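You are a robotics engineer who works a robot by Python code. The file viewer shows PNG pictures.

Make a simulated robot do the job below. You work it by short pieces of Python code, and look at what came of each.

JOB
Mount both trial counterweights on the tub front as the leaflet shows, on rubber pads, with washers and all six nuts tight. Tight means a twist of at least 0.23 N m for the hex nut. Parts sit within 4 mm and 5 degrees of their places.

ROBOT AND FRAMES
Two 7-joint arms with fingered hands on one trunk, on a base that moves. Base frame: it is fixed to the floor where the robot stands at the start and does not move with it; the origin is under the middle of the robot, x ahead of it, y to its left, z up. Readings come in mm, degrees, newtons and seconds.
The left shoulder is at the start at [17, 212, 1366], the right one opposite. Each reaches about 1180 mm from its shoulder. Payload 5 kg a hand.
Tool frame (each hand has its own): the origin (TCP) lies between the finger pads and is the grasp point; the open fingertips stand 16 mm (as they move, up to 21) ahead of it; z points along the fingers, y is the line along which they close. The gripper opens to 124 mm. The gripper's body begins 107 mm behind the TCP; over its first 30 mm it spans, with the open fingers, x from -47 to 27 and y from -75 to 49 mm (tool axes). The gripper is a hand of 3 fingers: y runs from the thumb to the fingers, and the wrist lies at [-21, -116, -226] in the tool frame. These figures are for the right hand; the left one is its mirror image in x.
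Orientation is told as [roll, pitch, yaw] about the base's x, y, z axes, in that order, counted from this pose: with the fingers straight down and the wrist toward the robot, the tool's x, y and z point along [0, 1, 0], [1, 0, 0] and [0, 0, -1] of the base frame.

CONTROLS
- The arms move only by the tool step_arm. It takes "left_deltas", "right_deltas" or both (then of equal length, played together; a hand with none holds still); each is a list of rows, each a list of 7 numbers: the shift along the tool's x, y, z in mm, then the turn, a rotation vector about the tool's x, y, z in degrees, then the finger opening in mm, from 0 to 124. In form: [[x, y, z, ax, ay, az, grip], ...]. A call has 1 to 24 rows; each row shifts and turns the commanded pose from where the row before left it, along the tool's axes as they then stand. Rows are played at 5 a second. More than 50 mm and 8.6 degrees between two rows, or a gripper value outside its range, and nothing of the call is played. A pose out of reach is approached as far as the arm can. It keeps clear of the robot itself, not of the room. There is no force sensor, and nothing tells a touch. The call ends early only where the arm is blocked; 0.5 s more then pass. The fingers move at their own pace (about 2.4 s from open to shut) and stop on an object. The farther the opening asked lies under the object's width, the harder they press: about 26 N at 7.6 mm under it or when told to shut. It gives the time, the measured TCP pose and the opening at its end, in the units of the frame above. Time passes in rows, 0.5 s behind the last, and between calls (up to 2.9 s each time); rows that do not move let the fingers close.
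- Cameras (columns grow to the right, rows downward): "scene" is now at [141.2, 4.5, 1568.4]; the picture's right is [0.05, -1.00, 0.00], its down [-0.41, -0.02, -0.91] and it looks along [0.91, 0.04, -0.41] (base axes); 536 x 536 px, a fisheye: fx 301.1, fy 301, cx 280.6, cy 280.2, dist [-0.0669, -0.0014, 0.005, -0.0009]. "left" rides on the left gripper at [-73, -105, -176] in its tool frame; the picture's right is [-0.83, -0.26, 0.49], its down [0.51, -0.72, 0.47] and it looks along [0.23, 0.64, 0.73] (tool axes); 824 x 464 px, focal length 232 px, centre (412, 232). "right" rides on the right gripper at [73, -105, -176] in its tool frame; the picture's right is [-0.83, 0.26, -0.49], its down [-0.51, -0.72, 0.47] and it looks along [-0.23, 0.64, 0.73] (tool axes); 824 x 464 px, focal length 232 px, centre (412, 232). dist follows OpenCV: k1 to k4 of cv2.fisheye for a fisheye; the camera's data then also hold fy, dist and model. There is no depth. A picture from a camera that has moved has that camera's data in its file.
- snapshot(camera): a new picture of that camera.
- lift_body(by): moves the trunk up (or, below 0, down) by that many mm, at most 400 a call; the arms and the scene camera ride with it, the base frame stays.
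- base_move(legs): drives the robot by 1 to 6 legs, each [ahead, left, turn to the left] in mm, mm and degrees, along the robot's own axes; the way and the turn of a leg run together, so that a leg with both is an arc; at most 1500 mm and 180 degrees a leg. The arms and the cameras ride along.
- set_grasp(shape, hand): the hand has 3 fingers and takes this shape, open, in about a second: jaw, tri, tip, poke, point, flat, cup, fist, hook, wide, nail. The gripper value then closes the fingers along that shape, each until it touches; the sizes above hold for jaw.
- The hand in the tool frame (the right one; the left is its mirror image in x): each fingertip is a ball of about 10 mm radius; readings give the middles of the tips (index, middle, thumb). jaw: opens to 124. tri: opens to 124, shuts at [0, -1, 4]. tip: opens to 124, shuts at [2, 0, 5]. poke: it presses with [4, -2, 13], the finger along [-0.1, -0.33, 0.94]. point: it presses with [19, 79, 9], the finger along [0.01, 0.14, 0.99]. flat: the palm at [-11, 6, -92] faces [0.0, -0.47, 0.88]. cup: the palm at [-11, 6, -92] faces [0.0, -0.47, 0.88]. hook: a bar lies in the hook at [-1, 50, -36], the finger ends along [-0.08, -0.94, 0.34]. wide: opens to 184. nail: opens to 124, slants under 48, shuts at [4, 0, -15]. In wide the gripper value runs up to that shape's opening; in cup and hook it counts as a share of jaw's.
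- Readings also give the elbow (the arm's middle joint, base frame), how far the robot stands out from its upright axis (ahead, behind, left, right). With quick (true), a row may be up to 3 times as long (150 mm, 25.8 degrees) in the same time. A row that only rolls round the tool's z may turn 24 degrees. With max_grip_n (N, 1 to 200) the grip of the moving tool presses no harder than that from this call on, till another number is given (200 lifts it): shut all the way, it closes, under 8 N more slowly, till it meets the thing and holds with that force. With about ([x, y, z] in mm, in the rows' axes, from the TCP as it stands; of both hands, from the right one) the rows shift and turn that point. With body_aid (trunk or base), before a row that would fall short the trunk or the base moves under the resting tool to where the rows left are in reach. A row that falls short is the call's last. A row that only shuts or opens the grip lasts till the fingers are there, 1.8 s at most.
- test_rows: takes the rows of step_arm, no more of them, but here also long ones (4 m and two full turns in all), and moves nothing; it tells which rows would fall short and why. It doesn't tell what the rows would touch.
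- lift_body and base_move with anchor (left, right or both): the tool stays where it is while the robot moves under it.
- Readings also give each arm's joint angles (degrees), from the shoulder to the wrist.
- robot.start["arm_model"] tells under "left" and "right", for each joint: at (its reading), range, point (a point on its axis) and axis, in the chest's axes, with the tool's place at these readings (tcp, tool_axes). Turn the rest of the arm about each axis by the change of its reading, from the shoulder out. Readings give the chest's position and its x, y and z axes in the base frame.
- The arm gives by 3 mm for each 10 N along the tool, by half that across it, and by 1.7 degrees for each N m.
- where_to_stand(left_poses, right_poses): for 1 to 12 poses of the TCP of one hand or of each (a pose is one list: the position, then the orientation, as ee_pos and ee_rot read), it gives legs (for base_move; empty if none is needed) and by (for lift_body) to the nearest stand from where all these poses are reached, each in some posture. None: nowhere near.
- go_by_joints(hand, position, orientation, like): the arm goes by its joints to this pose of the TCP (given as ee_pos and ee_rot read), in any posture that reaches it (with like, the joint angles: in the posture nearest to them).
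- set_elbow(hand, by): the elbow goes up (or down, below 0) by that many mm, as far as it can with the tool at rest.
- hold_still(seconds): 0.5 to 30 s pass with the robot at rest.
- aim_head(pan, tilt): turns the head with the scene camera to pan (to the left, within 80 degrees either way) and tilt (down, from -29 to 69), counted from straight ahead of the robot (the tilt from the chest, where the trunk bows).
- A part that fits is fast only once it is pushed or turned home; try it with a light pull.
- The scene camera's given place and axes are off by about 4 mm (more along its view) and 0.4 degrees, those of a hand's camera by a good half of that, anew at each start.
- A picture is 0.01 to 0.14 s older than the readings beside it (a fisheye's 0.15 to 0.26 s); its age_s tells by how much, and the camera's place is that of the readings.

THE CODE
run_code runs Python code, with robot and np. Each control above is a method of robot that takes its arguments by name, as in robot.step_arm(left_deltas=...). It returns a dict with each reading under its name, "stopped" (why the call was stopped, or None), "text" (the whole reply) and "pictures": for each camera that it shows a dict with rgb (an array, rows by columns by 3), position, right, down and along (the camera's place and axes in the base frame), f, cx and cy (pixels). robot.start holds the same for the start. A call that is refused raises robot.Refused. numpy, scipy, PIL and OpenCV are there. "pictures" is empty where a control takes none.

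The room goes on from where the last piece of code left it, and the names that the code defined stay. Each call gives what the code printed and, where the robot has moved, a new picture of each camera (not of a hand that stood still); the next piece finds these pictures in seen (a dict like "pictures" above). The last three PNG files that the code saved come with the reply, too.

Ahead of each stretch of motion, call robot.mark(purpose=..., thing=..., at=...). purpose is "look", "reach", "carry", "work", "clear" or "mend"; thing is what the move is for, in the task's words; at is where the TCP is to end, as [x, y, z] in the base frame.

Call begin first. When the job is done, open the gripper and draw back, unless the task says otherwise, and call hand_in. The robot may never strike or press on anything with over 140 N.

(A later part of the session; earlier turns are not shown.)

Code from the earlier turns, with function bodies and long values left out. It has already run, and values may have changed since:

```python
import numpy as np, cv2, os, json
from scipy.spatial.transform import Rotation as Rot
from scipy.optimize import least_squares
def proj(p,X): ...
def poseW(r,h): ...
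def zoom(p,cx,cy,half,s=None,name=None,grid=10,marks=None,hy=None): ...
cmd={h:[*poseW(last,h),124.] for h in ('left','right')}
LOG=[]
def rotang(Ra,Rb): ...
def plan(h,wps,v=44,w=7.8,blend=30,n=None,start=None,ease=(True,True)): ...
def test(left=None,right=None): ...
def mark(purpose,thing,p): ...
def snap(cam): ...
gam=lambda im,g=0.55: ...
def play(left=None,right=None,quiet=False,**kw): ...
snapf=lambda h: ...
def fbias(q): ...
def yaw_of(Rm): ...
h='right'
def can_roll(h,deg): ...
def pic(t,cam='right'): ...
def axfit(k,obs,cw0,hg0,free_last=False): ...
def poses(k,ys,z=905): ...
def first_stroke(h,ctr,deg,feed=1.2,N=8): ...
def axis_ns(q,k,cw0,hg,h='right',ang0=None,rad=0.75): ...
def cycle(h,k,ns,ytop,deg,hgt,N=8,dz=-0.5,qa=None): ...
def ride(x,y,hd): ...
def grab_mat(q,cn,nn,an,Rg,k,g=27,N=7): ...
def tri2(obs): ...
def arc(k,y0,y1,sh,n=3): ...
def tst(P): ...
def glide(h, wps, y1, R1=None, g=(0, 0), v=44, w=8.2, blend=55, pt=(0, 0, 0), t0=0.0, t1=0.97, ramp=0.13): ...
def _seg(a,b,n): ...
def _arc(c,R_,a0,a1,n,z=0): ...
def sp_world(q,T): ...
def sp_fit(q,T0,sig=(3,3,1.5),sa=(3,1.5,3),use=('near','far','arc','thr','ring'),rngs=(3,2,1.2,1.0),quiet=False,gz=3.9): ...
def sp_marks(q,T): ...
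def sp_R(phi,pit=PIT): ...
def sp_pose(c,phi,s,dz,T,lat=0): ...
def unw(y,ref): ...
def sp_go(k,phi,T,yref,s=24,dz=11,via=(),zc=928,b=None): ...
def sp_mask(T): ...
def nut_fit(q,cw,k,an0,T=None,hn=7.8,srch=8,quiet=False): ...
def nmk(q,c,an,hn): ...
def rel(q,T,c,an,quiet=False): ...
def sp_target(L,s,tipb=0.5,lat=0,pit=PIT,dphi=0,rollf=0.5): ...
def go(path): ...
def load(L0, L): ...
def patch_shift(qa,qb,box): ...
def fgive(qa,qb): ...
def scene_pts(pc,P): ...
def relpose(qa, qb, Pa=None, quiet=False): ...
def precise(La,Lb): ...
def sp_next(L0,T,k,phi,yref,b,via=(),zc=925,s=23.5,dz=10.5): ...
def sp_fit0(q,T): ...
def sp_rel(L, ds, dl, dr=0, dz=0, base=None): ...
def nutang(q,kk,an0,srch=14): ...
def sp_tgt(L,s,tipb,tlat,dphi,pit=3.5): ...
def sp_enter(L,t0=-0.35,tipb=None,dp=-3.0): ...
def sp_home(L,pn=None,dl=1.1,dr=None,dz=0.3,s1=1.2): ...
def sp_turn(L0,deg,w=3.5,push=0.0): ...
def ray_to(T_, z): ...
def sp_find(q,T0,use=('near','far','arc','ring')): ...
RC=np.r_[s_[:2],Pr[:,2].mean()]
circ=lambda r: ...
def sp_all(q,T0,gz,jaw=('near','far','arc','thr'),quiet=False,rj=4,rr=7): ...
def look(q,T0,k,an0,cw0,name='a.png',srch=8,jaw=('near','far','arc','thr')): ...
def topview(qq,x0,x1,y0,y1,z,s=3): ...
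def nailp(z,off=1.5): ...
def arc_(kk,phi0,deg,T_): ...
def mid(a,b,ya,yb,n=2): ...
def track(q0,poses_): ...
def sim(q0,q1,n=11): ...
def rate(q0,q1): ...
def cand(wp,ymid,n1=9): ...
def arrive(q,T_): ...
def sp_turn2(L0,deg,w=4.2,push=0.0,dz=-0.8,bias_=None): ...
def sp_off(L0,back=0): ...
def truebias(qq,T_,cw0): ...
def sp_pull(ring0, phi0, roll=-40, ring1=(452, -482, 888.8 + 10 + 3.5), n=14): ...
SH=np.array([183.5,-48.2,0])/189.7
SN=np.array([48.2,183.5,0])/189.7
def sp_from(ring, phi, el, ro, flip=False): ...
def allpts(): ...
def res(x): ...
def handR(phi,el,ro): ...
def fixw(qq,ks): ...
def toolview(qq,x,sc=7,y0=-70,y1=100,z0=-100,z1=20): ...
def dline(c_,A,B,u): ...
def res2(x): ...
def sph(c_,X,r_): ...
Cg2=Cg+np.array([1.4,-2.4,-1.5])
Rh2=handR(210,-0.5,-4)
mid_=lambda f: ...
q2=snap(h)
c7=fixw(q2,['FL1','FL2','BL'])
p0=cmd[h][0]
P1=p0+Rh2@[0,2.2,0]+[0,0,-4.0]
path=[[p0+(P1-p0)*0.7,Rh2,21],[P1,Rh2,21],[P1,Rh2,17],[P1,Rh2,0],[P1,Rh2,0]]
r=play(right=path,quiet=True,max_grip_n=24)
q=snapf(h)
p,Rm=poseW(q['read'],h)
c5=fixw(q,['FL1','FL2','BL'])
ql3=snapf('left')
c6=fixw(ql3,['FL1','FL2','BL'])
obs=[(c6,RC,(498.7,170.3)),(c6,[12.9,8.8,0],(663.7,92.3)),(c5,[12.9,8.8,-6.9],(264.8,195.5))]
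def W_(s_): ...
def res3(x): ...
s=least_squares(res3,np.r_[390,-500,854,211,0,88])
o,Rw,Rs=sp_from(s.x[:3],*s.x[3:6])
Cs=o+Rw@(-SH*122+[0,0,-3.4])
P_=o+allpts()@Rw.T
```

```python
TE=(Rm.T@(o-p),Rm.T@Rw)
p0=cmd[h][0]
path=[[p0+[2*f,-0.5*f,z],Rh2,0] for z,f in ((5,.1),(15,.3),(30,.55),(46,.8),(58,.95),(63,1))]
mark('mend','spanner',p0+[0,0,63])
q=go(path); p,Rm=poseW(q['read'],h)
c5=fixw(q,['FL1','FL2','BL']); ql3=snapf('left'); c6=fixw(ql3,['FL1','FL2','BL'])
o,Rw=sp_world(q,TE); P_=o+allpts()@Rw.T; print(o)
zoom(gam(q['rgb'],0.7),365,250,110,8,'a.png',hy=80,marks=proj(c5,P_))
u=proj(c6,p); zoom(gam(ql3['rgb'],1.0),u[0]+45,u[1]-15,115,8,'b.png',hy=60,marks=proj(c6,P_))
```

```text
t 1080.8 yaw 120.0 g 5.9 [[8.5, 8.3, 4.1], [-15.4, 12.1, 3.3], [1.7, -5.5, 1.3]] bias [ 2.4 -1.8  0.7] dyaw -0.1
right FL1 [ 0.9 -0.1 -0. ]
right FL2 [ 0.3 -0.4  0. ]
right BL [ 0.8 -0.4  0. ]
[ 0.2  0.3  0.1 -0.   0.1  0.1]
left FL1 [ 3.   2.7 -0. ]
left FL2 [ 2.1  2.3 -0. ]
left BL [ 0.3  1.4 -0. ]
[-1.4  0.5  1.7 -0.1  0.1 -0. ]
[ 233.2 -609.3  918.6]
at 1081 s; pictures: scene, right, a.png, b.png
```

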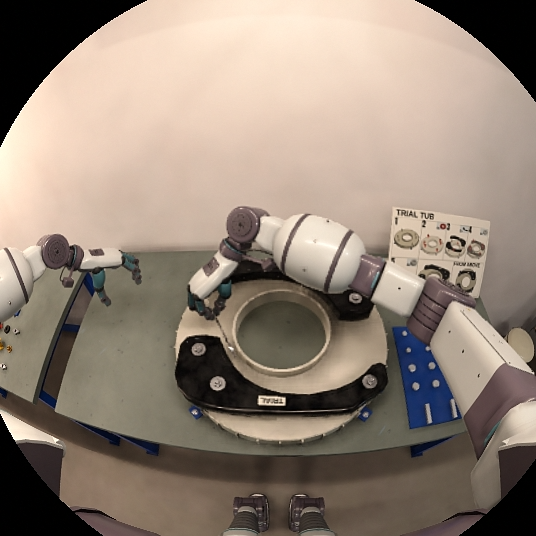

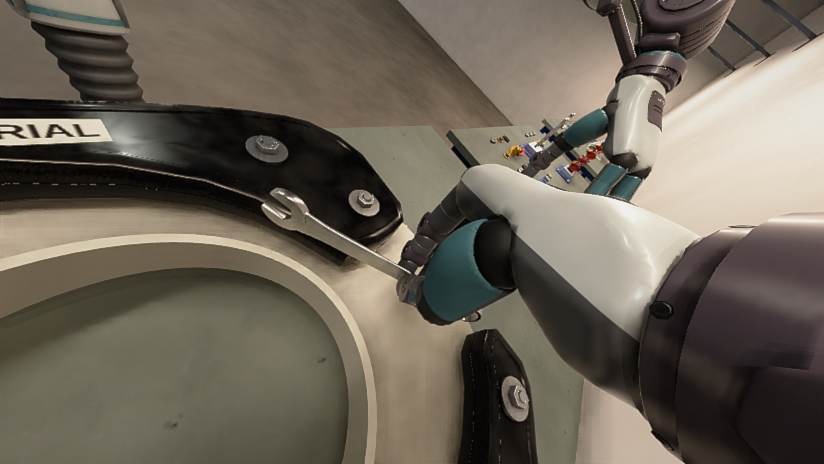

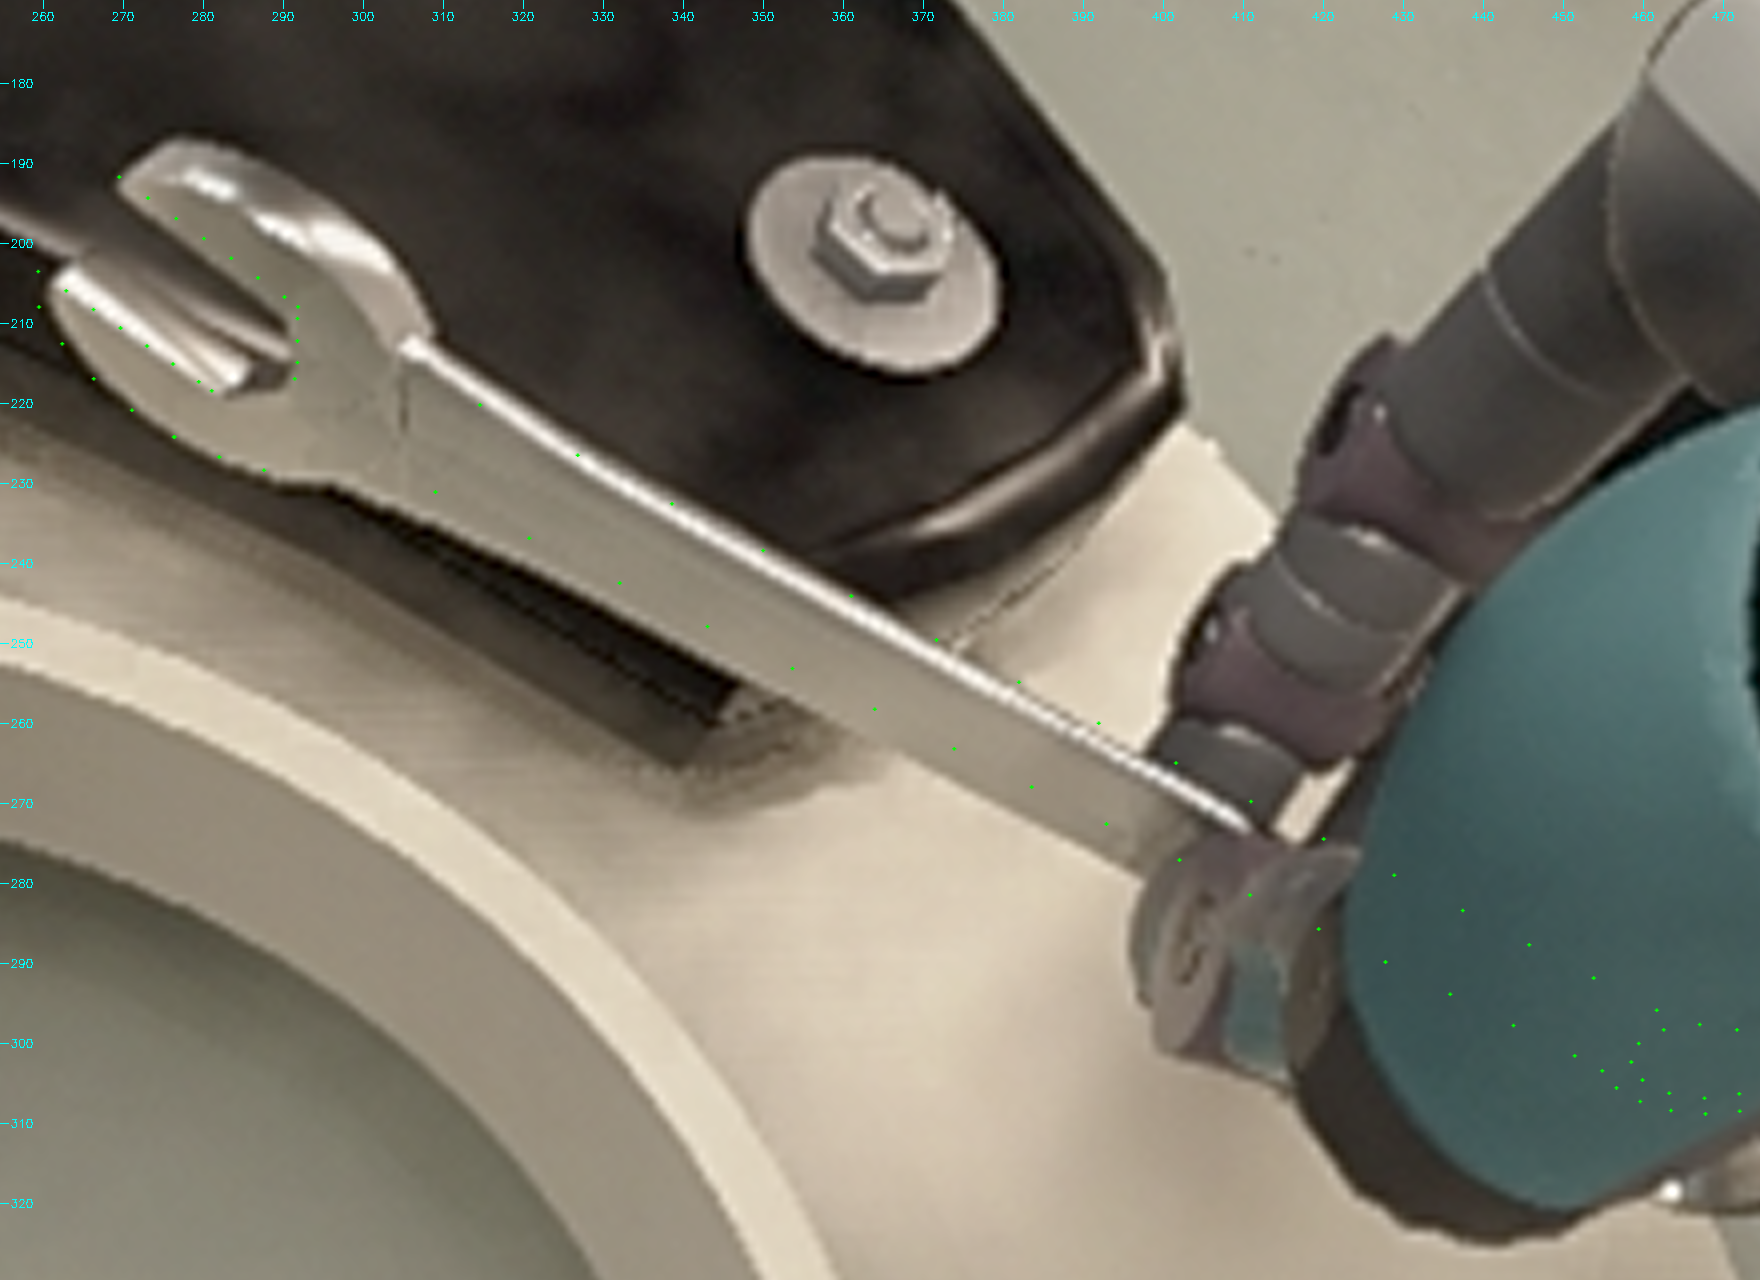

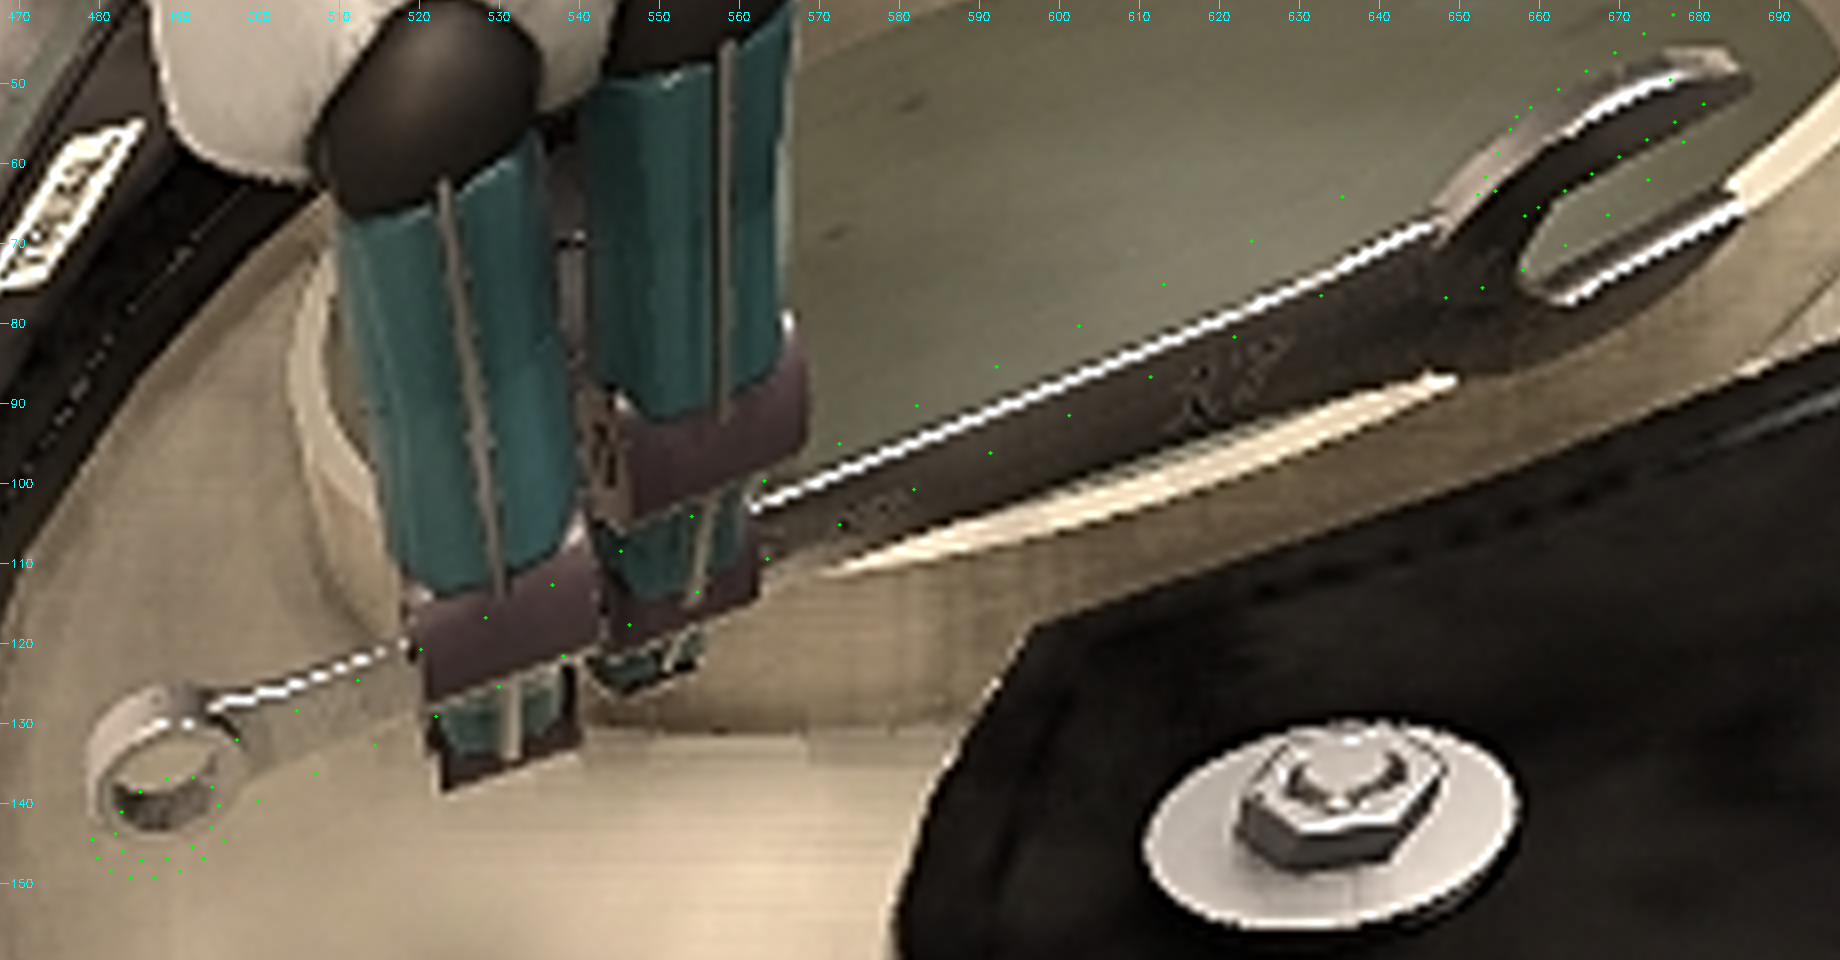

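```python
obs=[(c6,RC,(488.5,136.5)),(c6,[12.9,8.8,0],(686,49.3)),(c6,[12.9,-8.8,0],(685.3,66.5)),(c6,[-4.9,-8.8,0],(663.5,77.8)),(c6,[-4.9,8.8,0],(662.5,64)),
 (c5,[12.9,8.8,-6.9],(269.3,192.7)),(c5,[12.9,-8.8,-6.9],(261,204.8)),(c5,[-4.9,-8.8,-6.9],(282.5,219)),(c5,[-4.9,8.8,-6.9],(290,209.3))]
def res3(x):
    o,Rw,_=sp_from(x[:3],*x[3:6]); e=[proj(c_,o+Rw@np.array(P,float))-u_ for c_,P,u_ in obs]
    def L(sg,z,a=50,b=175): return o+Rw@(-SH*a+SN*sg*W_(a)+[0,0,z]),o+Rw@(-SH*b+SN*sg*W_(b)+[0,0,z])
    e.append([dline(c5,*L(1,-4.5),(410,272.5)),dline(c5,*L(-1,-5.5),(397,279.3))])
    return np.concatenate(e)
s=least_squares(res3,np.r_[390,-500,915,211,0,88]); print(s.x,s.fun.round(1).tolist())
o,Rw,Rs=sp_from(s.x[:3],*s.x[3:6]); Cs=o+Rw@(-SH*122+[0,0,-3.4]); print('jaw',o,'s122',Cs,'in tool',Rm.T@(Cs-p), (Rm.T@Rs).round(2).tolist())
TE=(Rm.T@(o-p),Rm.T@Rw)
def hand_for(Jc,Rc,ro,T_,clear=0):
    # jaw head's middle over Jc, ring's middle toward Rc, both rims 'clear' over the weights' tops
    sr,cr2=np.sin(np.radians(ro)),np.cos(np.radians(ro)); zj=888.8+clear+18.6*sr+3.45*cr2; zr=888.8+clear+12.9*sr+5*cr2
    d=np.array(Jc,float)-Rc; phi=np.degrees(np.arctan2(d[1],d[0])); el=np.degrees(np.arcsin((zr-zj)/188))
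    _,Rw_,_=sp_from(np.zeros(3),phi,el,ro); o_=np.r_[Jc,zj]-Rw_@[-2.2,0,-3.45]; Rh_=Rw_@T_[1].T
    return o_-Rh_@T_[0],Rh_,o_,Rw_
for ro in (70,60,55):
    Pb,Rb,o_,Rw_=hand_for([265,-536],[446,-479],ro,TE,0); print(ro,Pb,'ring',o_+Rw_@[-183.5,48.2,-3.5],'cam',Pb+Rb@[73,-105,-176],'wrist',Pb+Rb@[-21,-116,-226],'thumb',Pb+Rb@[0,-50,-40],yaw_of(Rb))
    test(right=plan(h,[(Pb+[0,0,10],Rb,0)]))
```

```text
[ 390.9 -506.1  915.   209.5    1.2   91.6] [-1.0, 0.2, 0.8, 1.4, 0.7, -1.2, -0.8, -0.4, -0.1, 0.0, -0.2, 0.7, 0.7, -0.3, -0.7, 0.1, 0.1, 0.0, -0.6, 0.8]
jaw [ 226.5 -600.7  911.2] s122 [ 334.4 -543.6  913.8] in tool [ 2.1  1.8 -1.2] [[1.0, 0.02, -0.01], [0.01, 0.09, 1.0], [0.02, -1.0, 0.09]]
70 [ 381.7 -500.5  903. ] ring [ 444.  -479.9  903.1] cam [ 369.5 -683.6 1019.9] wrist [ 470.  -683.6 1056.9] thumb [ 401.7 -559.5  917.8] 107.13765466356202
5 rows: every row is in reach
right fingertips at the last pose, as now bent (base frame): [[1156.0, -235.0, 914.0], [1165.0, -213.0, 915.0], [1172.0, -236.0, 911.0]]
60 [ 381.7 -500.3  902.4] ring [ 444.  -480.   902.9] cam [ 373.6 -700.3  987.7] wrist [ 475.8 -706.5 1019.1] thumb [ 401.8 -560.9  906.2] 106.97297338897258
6 rows: every row is in reach
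right fingertips at the last pose, as now bent (base frame): [[1156.0, -235.0, 915.0], [1166.0, -213.0, 917.0], [1171.0, -236.0, 909.0]]
55 [ 381.6 -500.1  902. ] ring [ 444.  -480.   902.7] cam [ 375.1 -706.6  970.4] wrist [ 477.9 -715.5  998.7] thumb [ 401.7 -560.9  900.1] 106.92131841486413
7 rows: every row is in reach
right fingertips at the last pose, as now bent (base frame): [[1156.0, -235.0, 915.0], [1166.0, -213.0, 917.0], [1170.0, -236.0, 908.0]]
at 1081 s; pictures: scene
```

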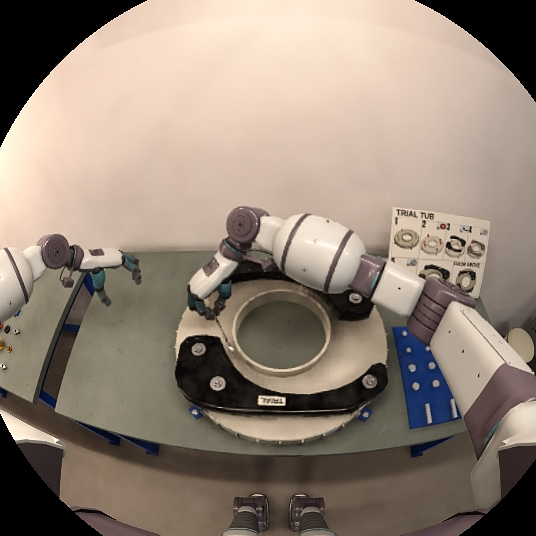

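```python
JC,RCc=[270,-536],[450,-483]
Pb,Rb,o_,Rw_=hand_for(JC,RCc,52,TE,0); b=np.array([2.6,-1.5,1.5])
Rup=Rot.from_rotvec(np.cross(Rb[:,0],[0,0,1])*1.5,degrees=True).as_matrix()@Rb
pm=cmd[h][0]*0.6+(Pb-b)*0.4; pm[2]=926
path=plan(h,[(pm,Rot.from_matrix([cmd[h][1],Rup]).mean([.6,.4]).as_matrix(),0),(Pb-b+[0,0,10],Rup,0)],w=6.5,blend=25)
for P,Rr,_ in path: print(P.round(1),(P+b+Rr@TE[0]).round(1),(P+b+Rr@(TE[0]+TE[1]@RC)).round(1))
test(right=path)
mark('mend','spanner',Pb)
q=go(path); p,Rm=poseW(q['read'],h)
c5=fixw(q,['FL2','BL']); ql3=snapf('left'); c6=fixw(ql3,['FL1','FL2','BL'])
o,Rw=sp_world(q,TE); P_=o+allpts()@Rw.T; print(o,o+Rw@RC)
zoom(gam(q['rgb'],0.7),375,255,120,7,'a.png',hy=85,marks=proj(c5,P_))
u=proj(c6,p); zoom(gam(ql3['rgb'],0.9),u[0]+45,u[1]-15,130,7,'b.png',hy=65,marks=proj(c6,P_))
```

```text
[ 337.7 -539.7  914. ] [ 229.1 -596.6  915.9] [ 394.7 -503.9  917.5]
[ 343.5 -534.9  918.1] [ 233.5 -588.8  920.3] [ 401.5 -500.7  922.3]
[ 350.3 -529.2  921.6] [ 238.7 -579.6  924.5] [ 409.6 -497.1  926.2]
[ 357.1 -523.6  922.2] [ 244.1 -570.5  926. ] [ 417.5 -493.6  927.1]
[ 363.8 -518.   920.6] [ 249.5 -561.5  925.8] [ 425.4 -490.1  925.6]
[ 370.6 -512.4  917.6] [ 255.2 -552.5  924.4] [ 433.1 -486.7  922.4]
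[ 377.3 -506.9  914. ] [ 261.  -543.7  922.8] [ 440.8 -483.3  918.4]
[ 382.3 -502.7  911.4] [ 265.4 -537.2  921.8] [ 446.5 -480.7  915.3]
[ 384.7 -500.7  910.1] [ 267.6 -534.2  921.4] [ 449.1 -479.6  913.8]
9 rows: every row is in reach
right fingertips at the last pose, as now bent (base frame): [[1159.0, -233.0, 914.0], [1169.0, -211.0, 916.0], [1173.0, -234.0, 907.0]]
t 1083.1 yaw 104.4 g 4.8 [[9.2, 7.7, 4.4], [-15.7, 10.9, 4.1], [0.8, -7.0, 1.5]] bias [ 1.6 -0.6  1.5] dyaw 0.18
right FL2 [-1.1  0.5  0. ]
right BL [-0.3 -1.2 -0. ]
[ 0.1  0.8 -0.2  0.  -0.1  0. ]
left FL1 [ 3.   2.6 -0. ]
left FL2 [ 2.   2.3 -0. ]
left BL [ 0.3  1.4 -0. ]
[-1.4  0.6  1.8 -0.1  0.1 -0.1]
[ 266.3 -532.8  920.4] [ 448.2 -479.   914.4]
at 1083 s; pictures: scene, right, a.png, b.png
```

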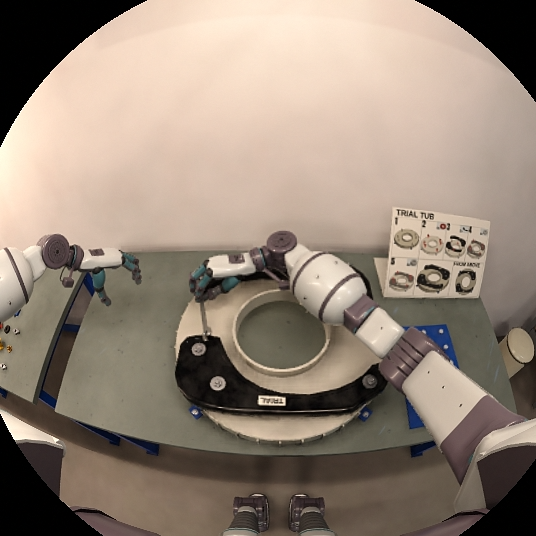

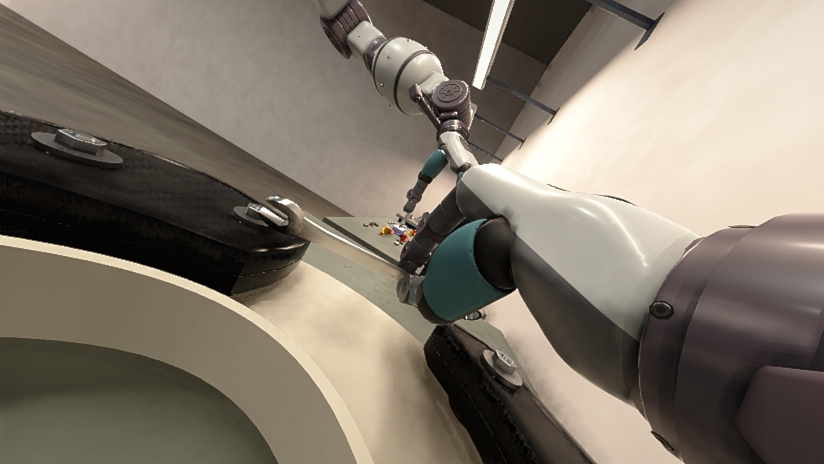

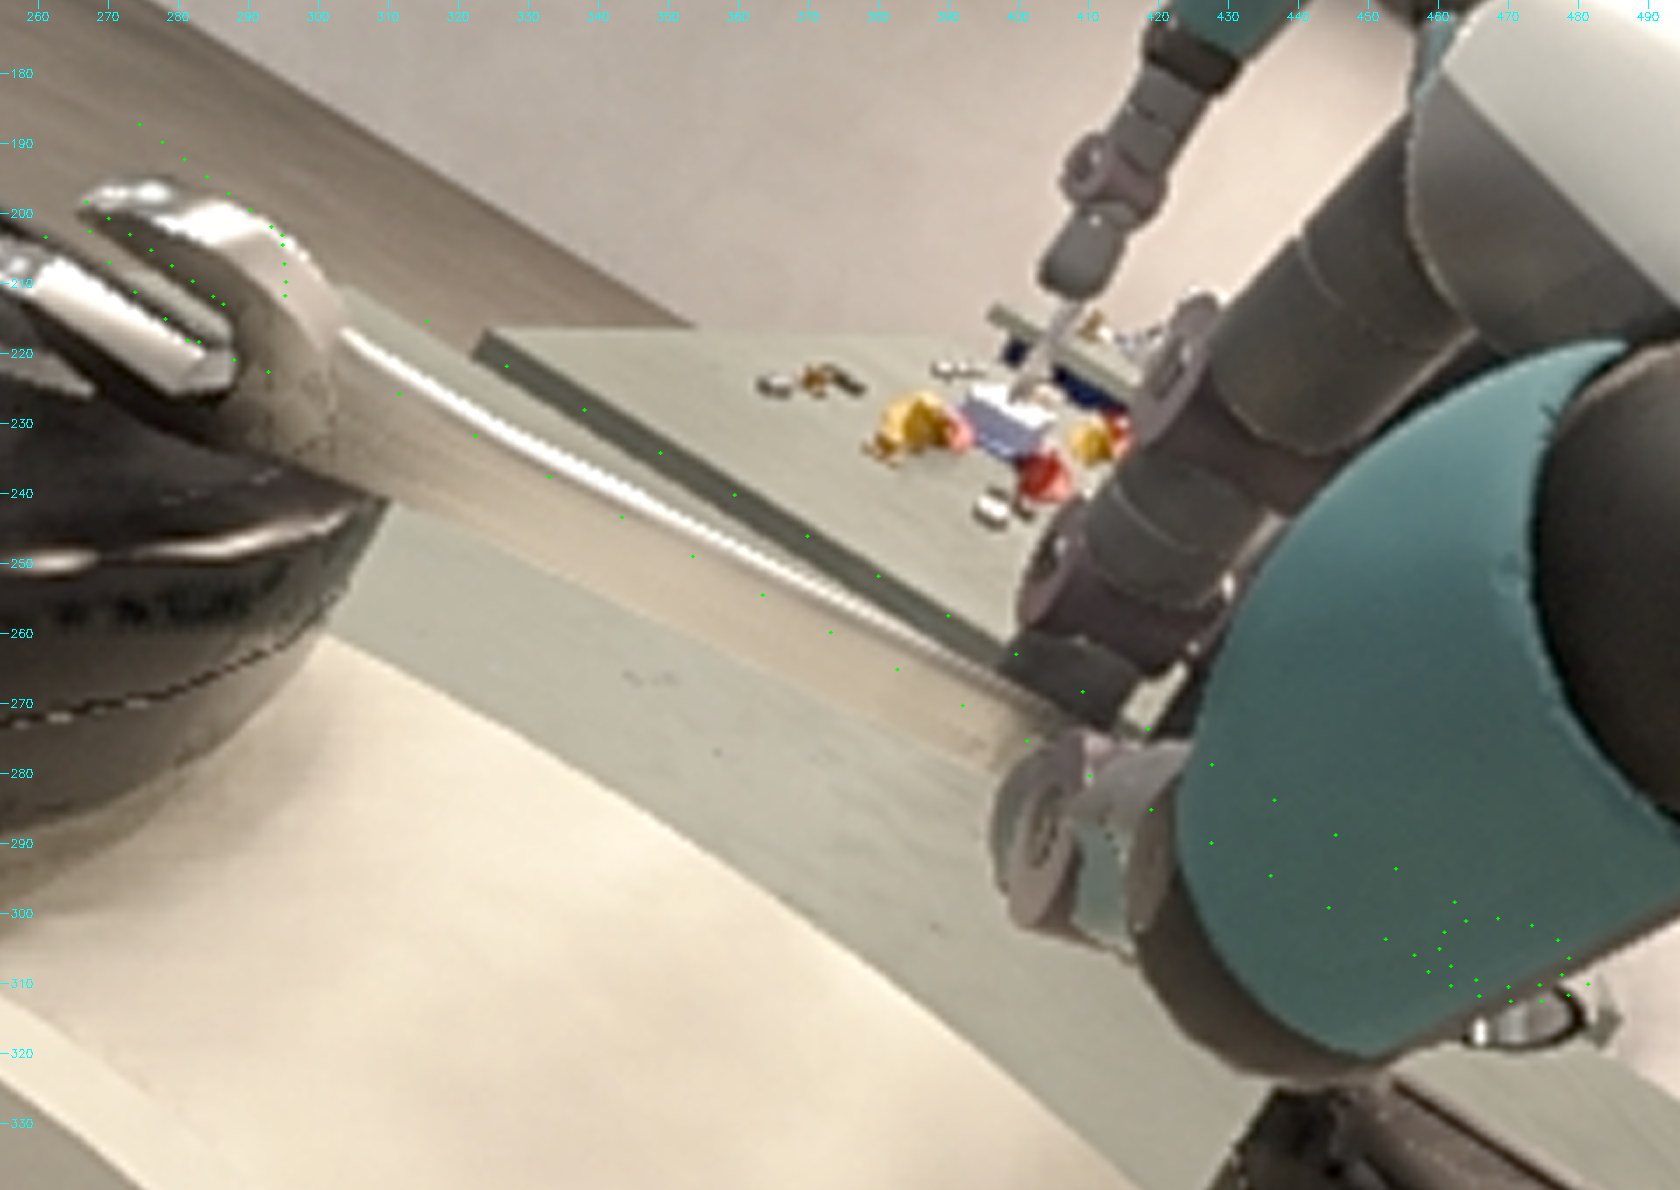

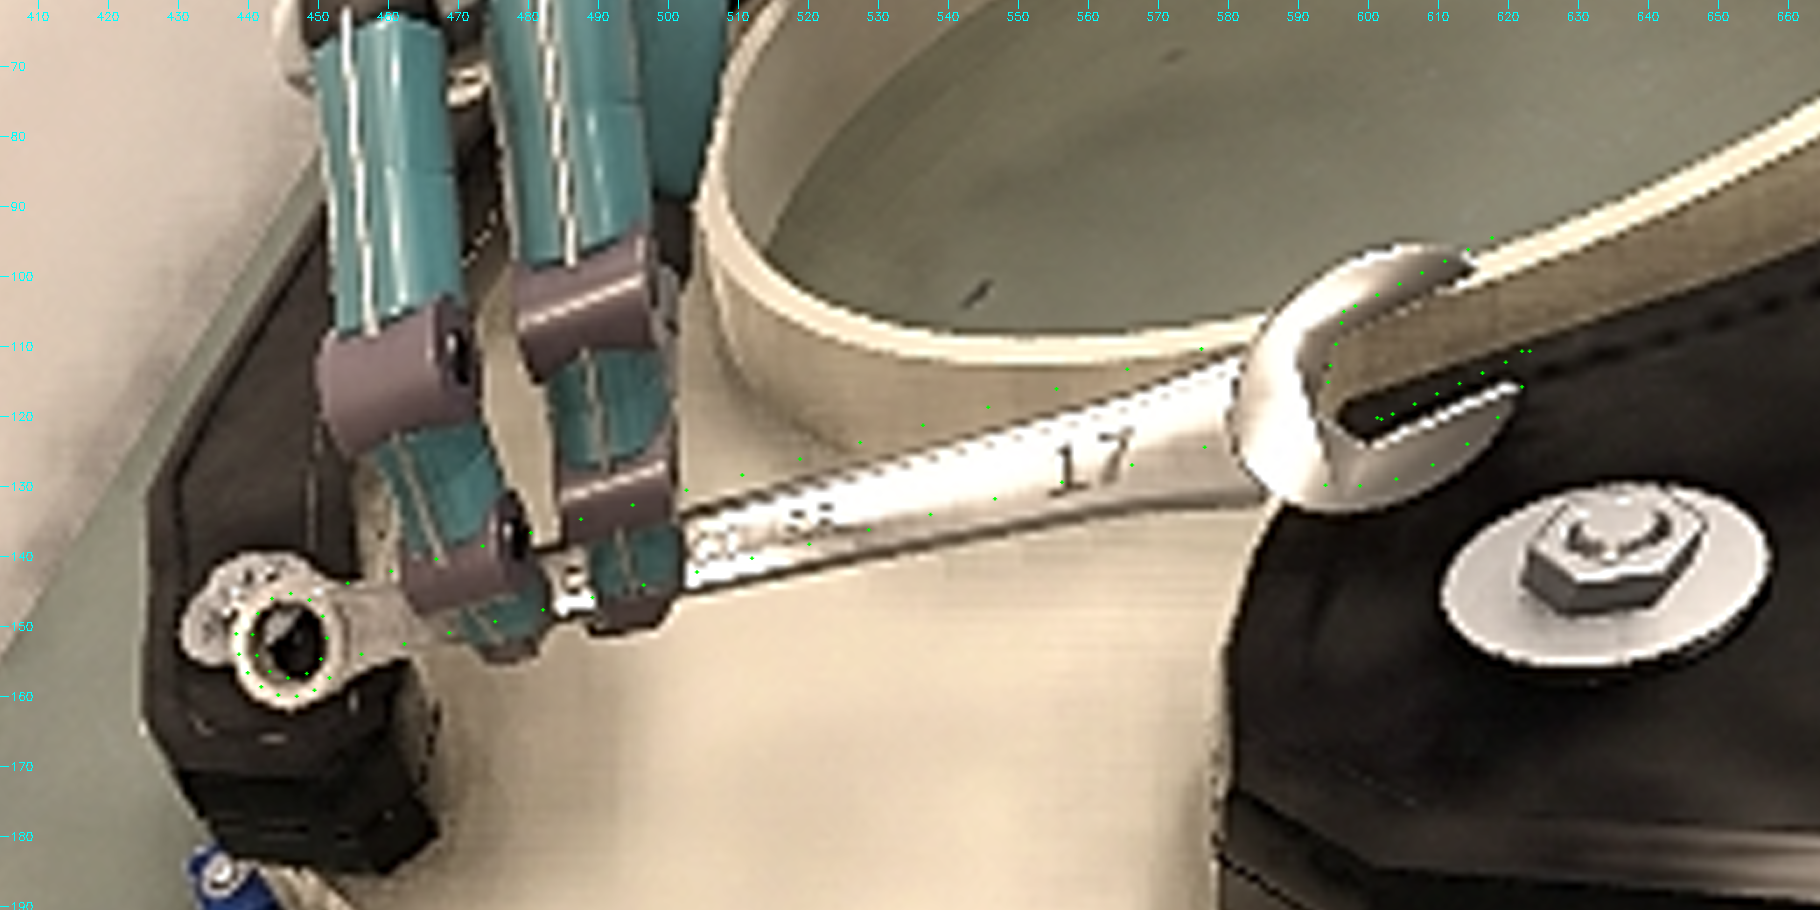

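```python
obs=[(c6,RC,(445.7,152.5)),(c6,[12.9,8.8,0],(616,99)),(c6,[12.9,-8.8,0],(621.5,115.7)),(c6,[-4.9,-8.8,0],(600,124.3)),(c6,[-4.9,8.8,0],(594,107.5)),
 (c5,[12.9,8.8,-6.9],(265.7,199.7)),(c5,[12.9,-8.8,-6.9],(256,209.5)),(c5,[-4.9,-8.8,-6.9],(279,226)),(c5,[-4.9,8.8,-6.9],(286,215))]
def res3(x):
    o,Rw,_=sp_from(x[:3],*x[3:6]); e=[proj(c_,o+Rw@np.array(P,float))-u_ for c_,P,u_ in obs]
    def L(sg,z,a=50,b=175): return o+Rw@(-SH*a+SN*sg*W_(a)+[0,0,z]),o+Rw@(-SH*b+SN*sg*W_(b)+[0,0,z])
    e.append([dline(c5,*L(1,-4.5),(400,268.5)),dline(c5,*L(-1,-5.5),(396,280))])
    return np.concatenate(e)
s=least_squares(res3,np.r_[448,-479,914,197,0,52]); print(s.x,s.fun.round(1).tolist())
o,Rw,Rs=sp_from(s.x[:3],*s.x[3:6]); Cs=o+Rw@(-SH*122+[0,0,-3.4]); print('jaw',o,'s122',Cs,'in tool',Rm.T@(Cs-p))
TE=(Rm.T@(o-p),Rm.T@Rw)
Pb,Rb,o_,Rw_=hand_for(JC,RCc,s.x[5],TE,0); print(Pb-p,rotang(Rb,Rm),o_,o_+Rw_@RC)
P_=o+allpts()@Rw.T
zoom(gam(q['rgb'],0.7),375,255,120,7,'a.png',hy=85,marks=proj(c5,P_))
```

```text
[ 448.1 -476.6  914.8  197.3   -0.2   55. ] [-0.6, -0.1, 0.1, -0.3, -0.6, -1.0, 0.3, -0.5, 1.4, 1.2, -0.6, -0.3, 1.2, 1.7, -0.8, -0.7, 0.9, -0.2, -0.5, -0.0]
jaw [ 267.4 -534.3  914.6] s122 [ 384.7 -500.6  912.2] in tool [1.3 1.2 0.5]
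[ 0.4 -1.8 -8.1] 1.3226222927734639 [ 267.3 -534.2  908.5] [ 449.  -479.4  905.5]
at 1083 s; pictures: a.png
```

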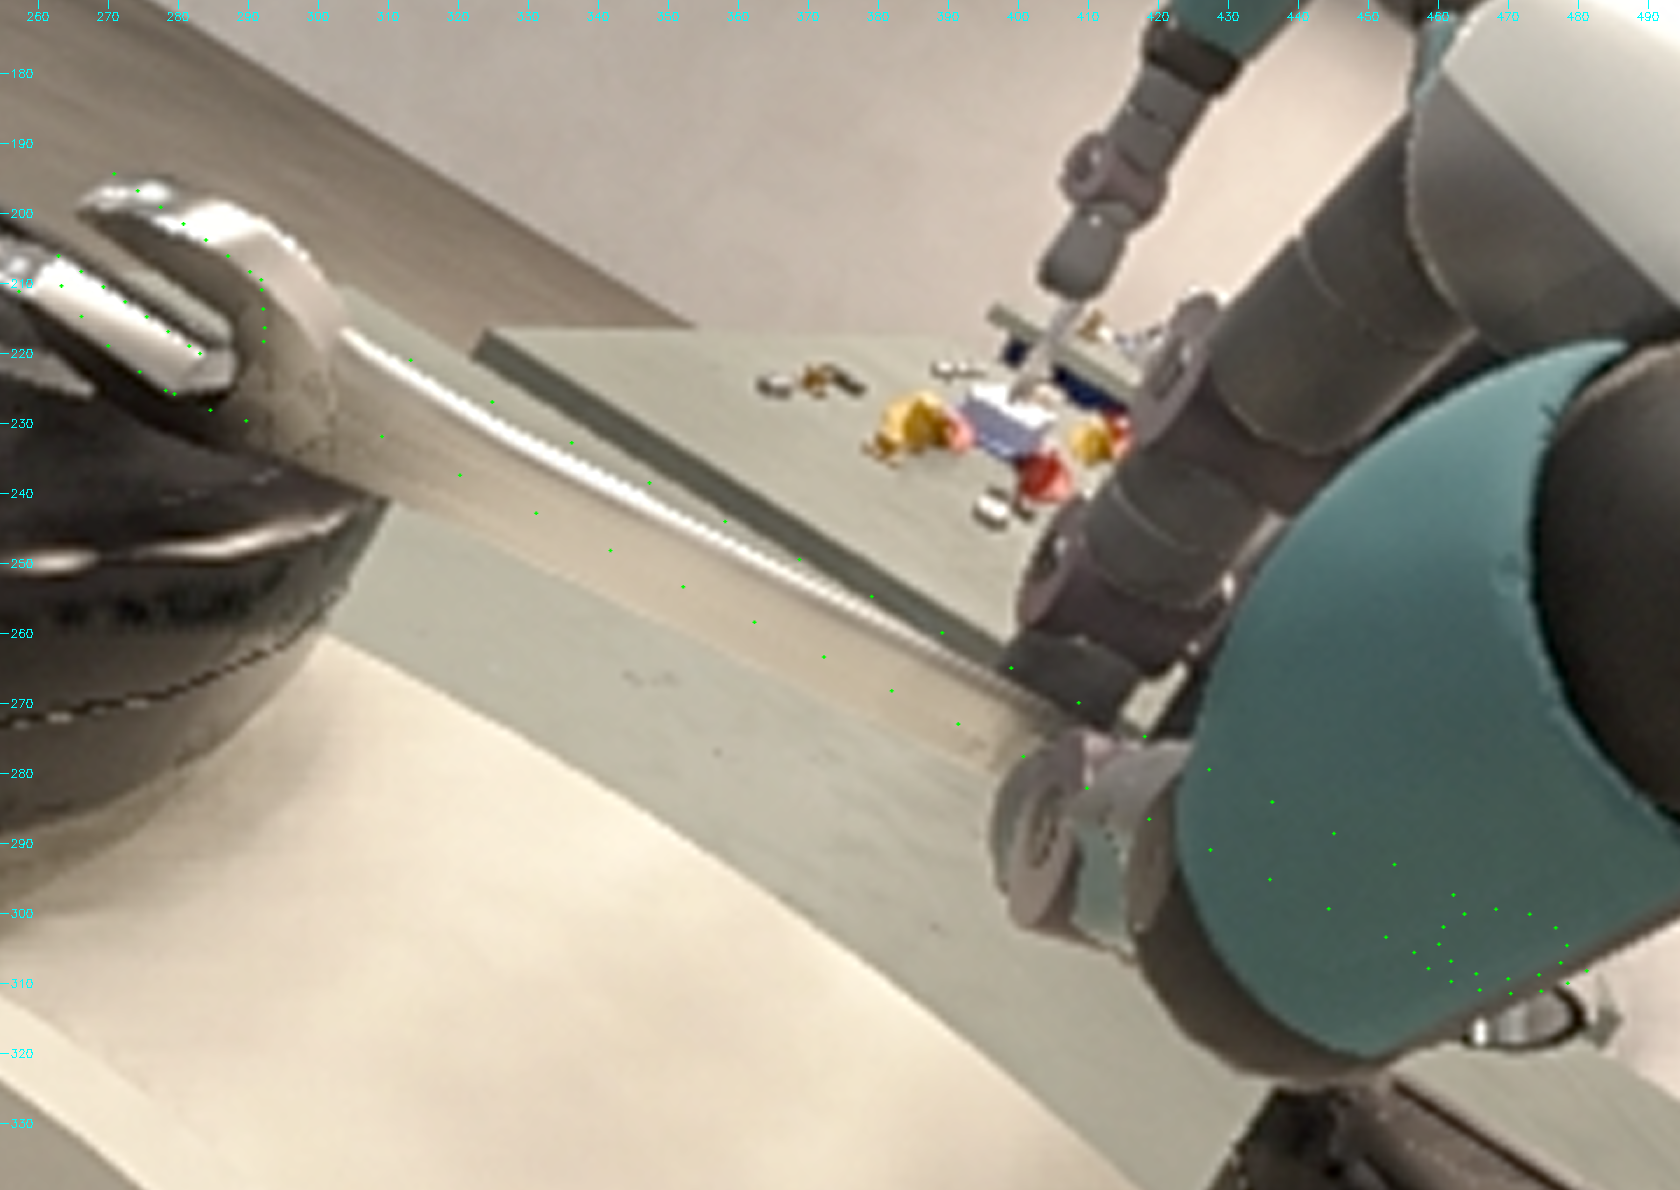

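```python
p0,R0c=cmd[h][0],cmd[h][1]; P1=p0+(Pb-p)+[0,-0.7,-0.7]; R1c=Rb@Rm.T@R0c
mid2=lambda f:Rot.from_matrix([R0c,R1c]).mean([1-f,f]).as_matrix()
path=[[p0+(P1-p0)*.45,mid2(.5),0],[p0+(P1-p0)*.85,mid2(.9),0],[P1,R1c,0],[P1,R1c,0]]+[[P1+[0,0,-dz],R1c,g] for dz,g in ((0,8),(0.3,13),(0.8,18),(1.5,24),(2.3,31),(3,38),(3.5,44))]
mark('mend','spanner',Pb)
q=go(path); p,Rm=poseW(q['read'],h)
c5=fixw(q,['FL2','BL']); ql3=snapf('left'); c6=fixw(ql3,['FL1','FL2','BL'])
zoom(gam(q['rgb'],0.7),375,265,130,7,'a.png',hy=90)
u=proj(c6,p); zoom(gam(ql3['rgb'],0.9),u[0]+45,u[1]-15,130,7,'b.png',hy=65)
```

```text
t 1086.6 yaw 102.6 g 42.8 [[8.3, 30.8, 5.0], [-16.0, 31.3, 4.5], [-1.3, -32.6, 3.2]] bias [ 2.  -0.8  0.2] dyaw 0.44
right FL2 [ 1.4 -1.4 -0. ]
right BL [-0.5 -3.1 -0. ]
[-0.5  0.6  0.4  0.1 -0.1  0.1]
left FL1 [ 3.   2.8 -0. ]
left FL2 [ 2.   2.4 -0. ]
left BL [ 0.2  1.7 -0. ]
[-1.3  0.4  1.7 -0.1  0.1 -0.1]
at 1087 s; pictures: scene, right, a.png, b.png
```

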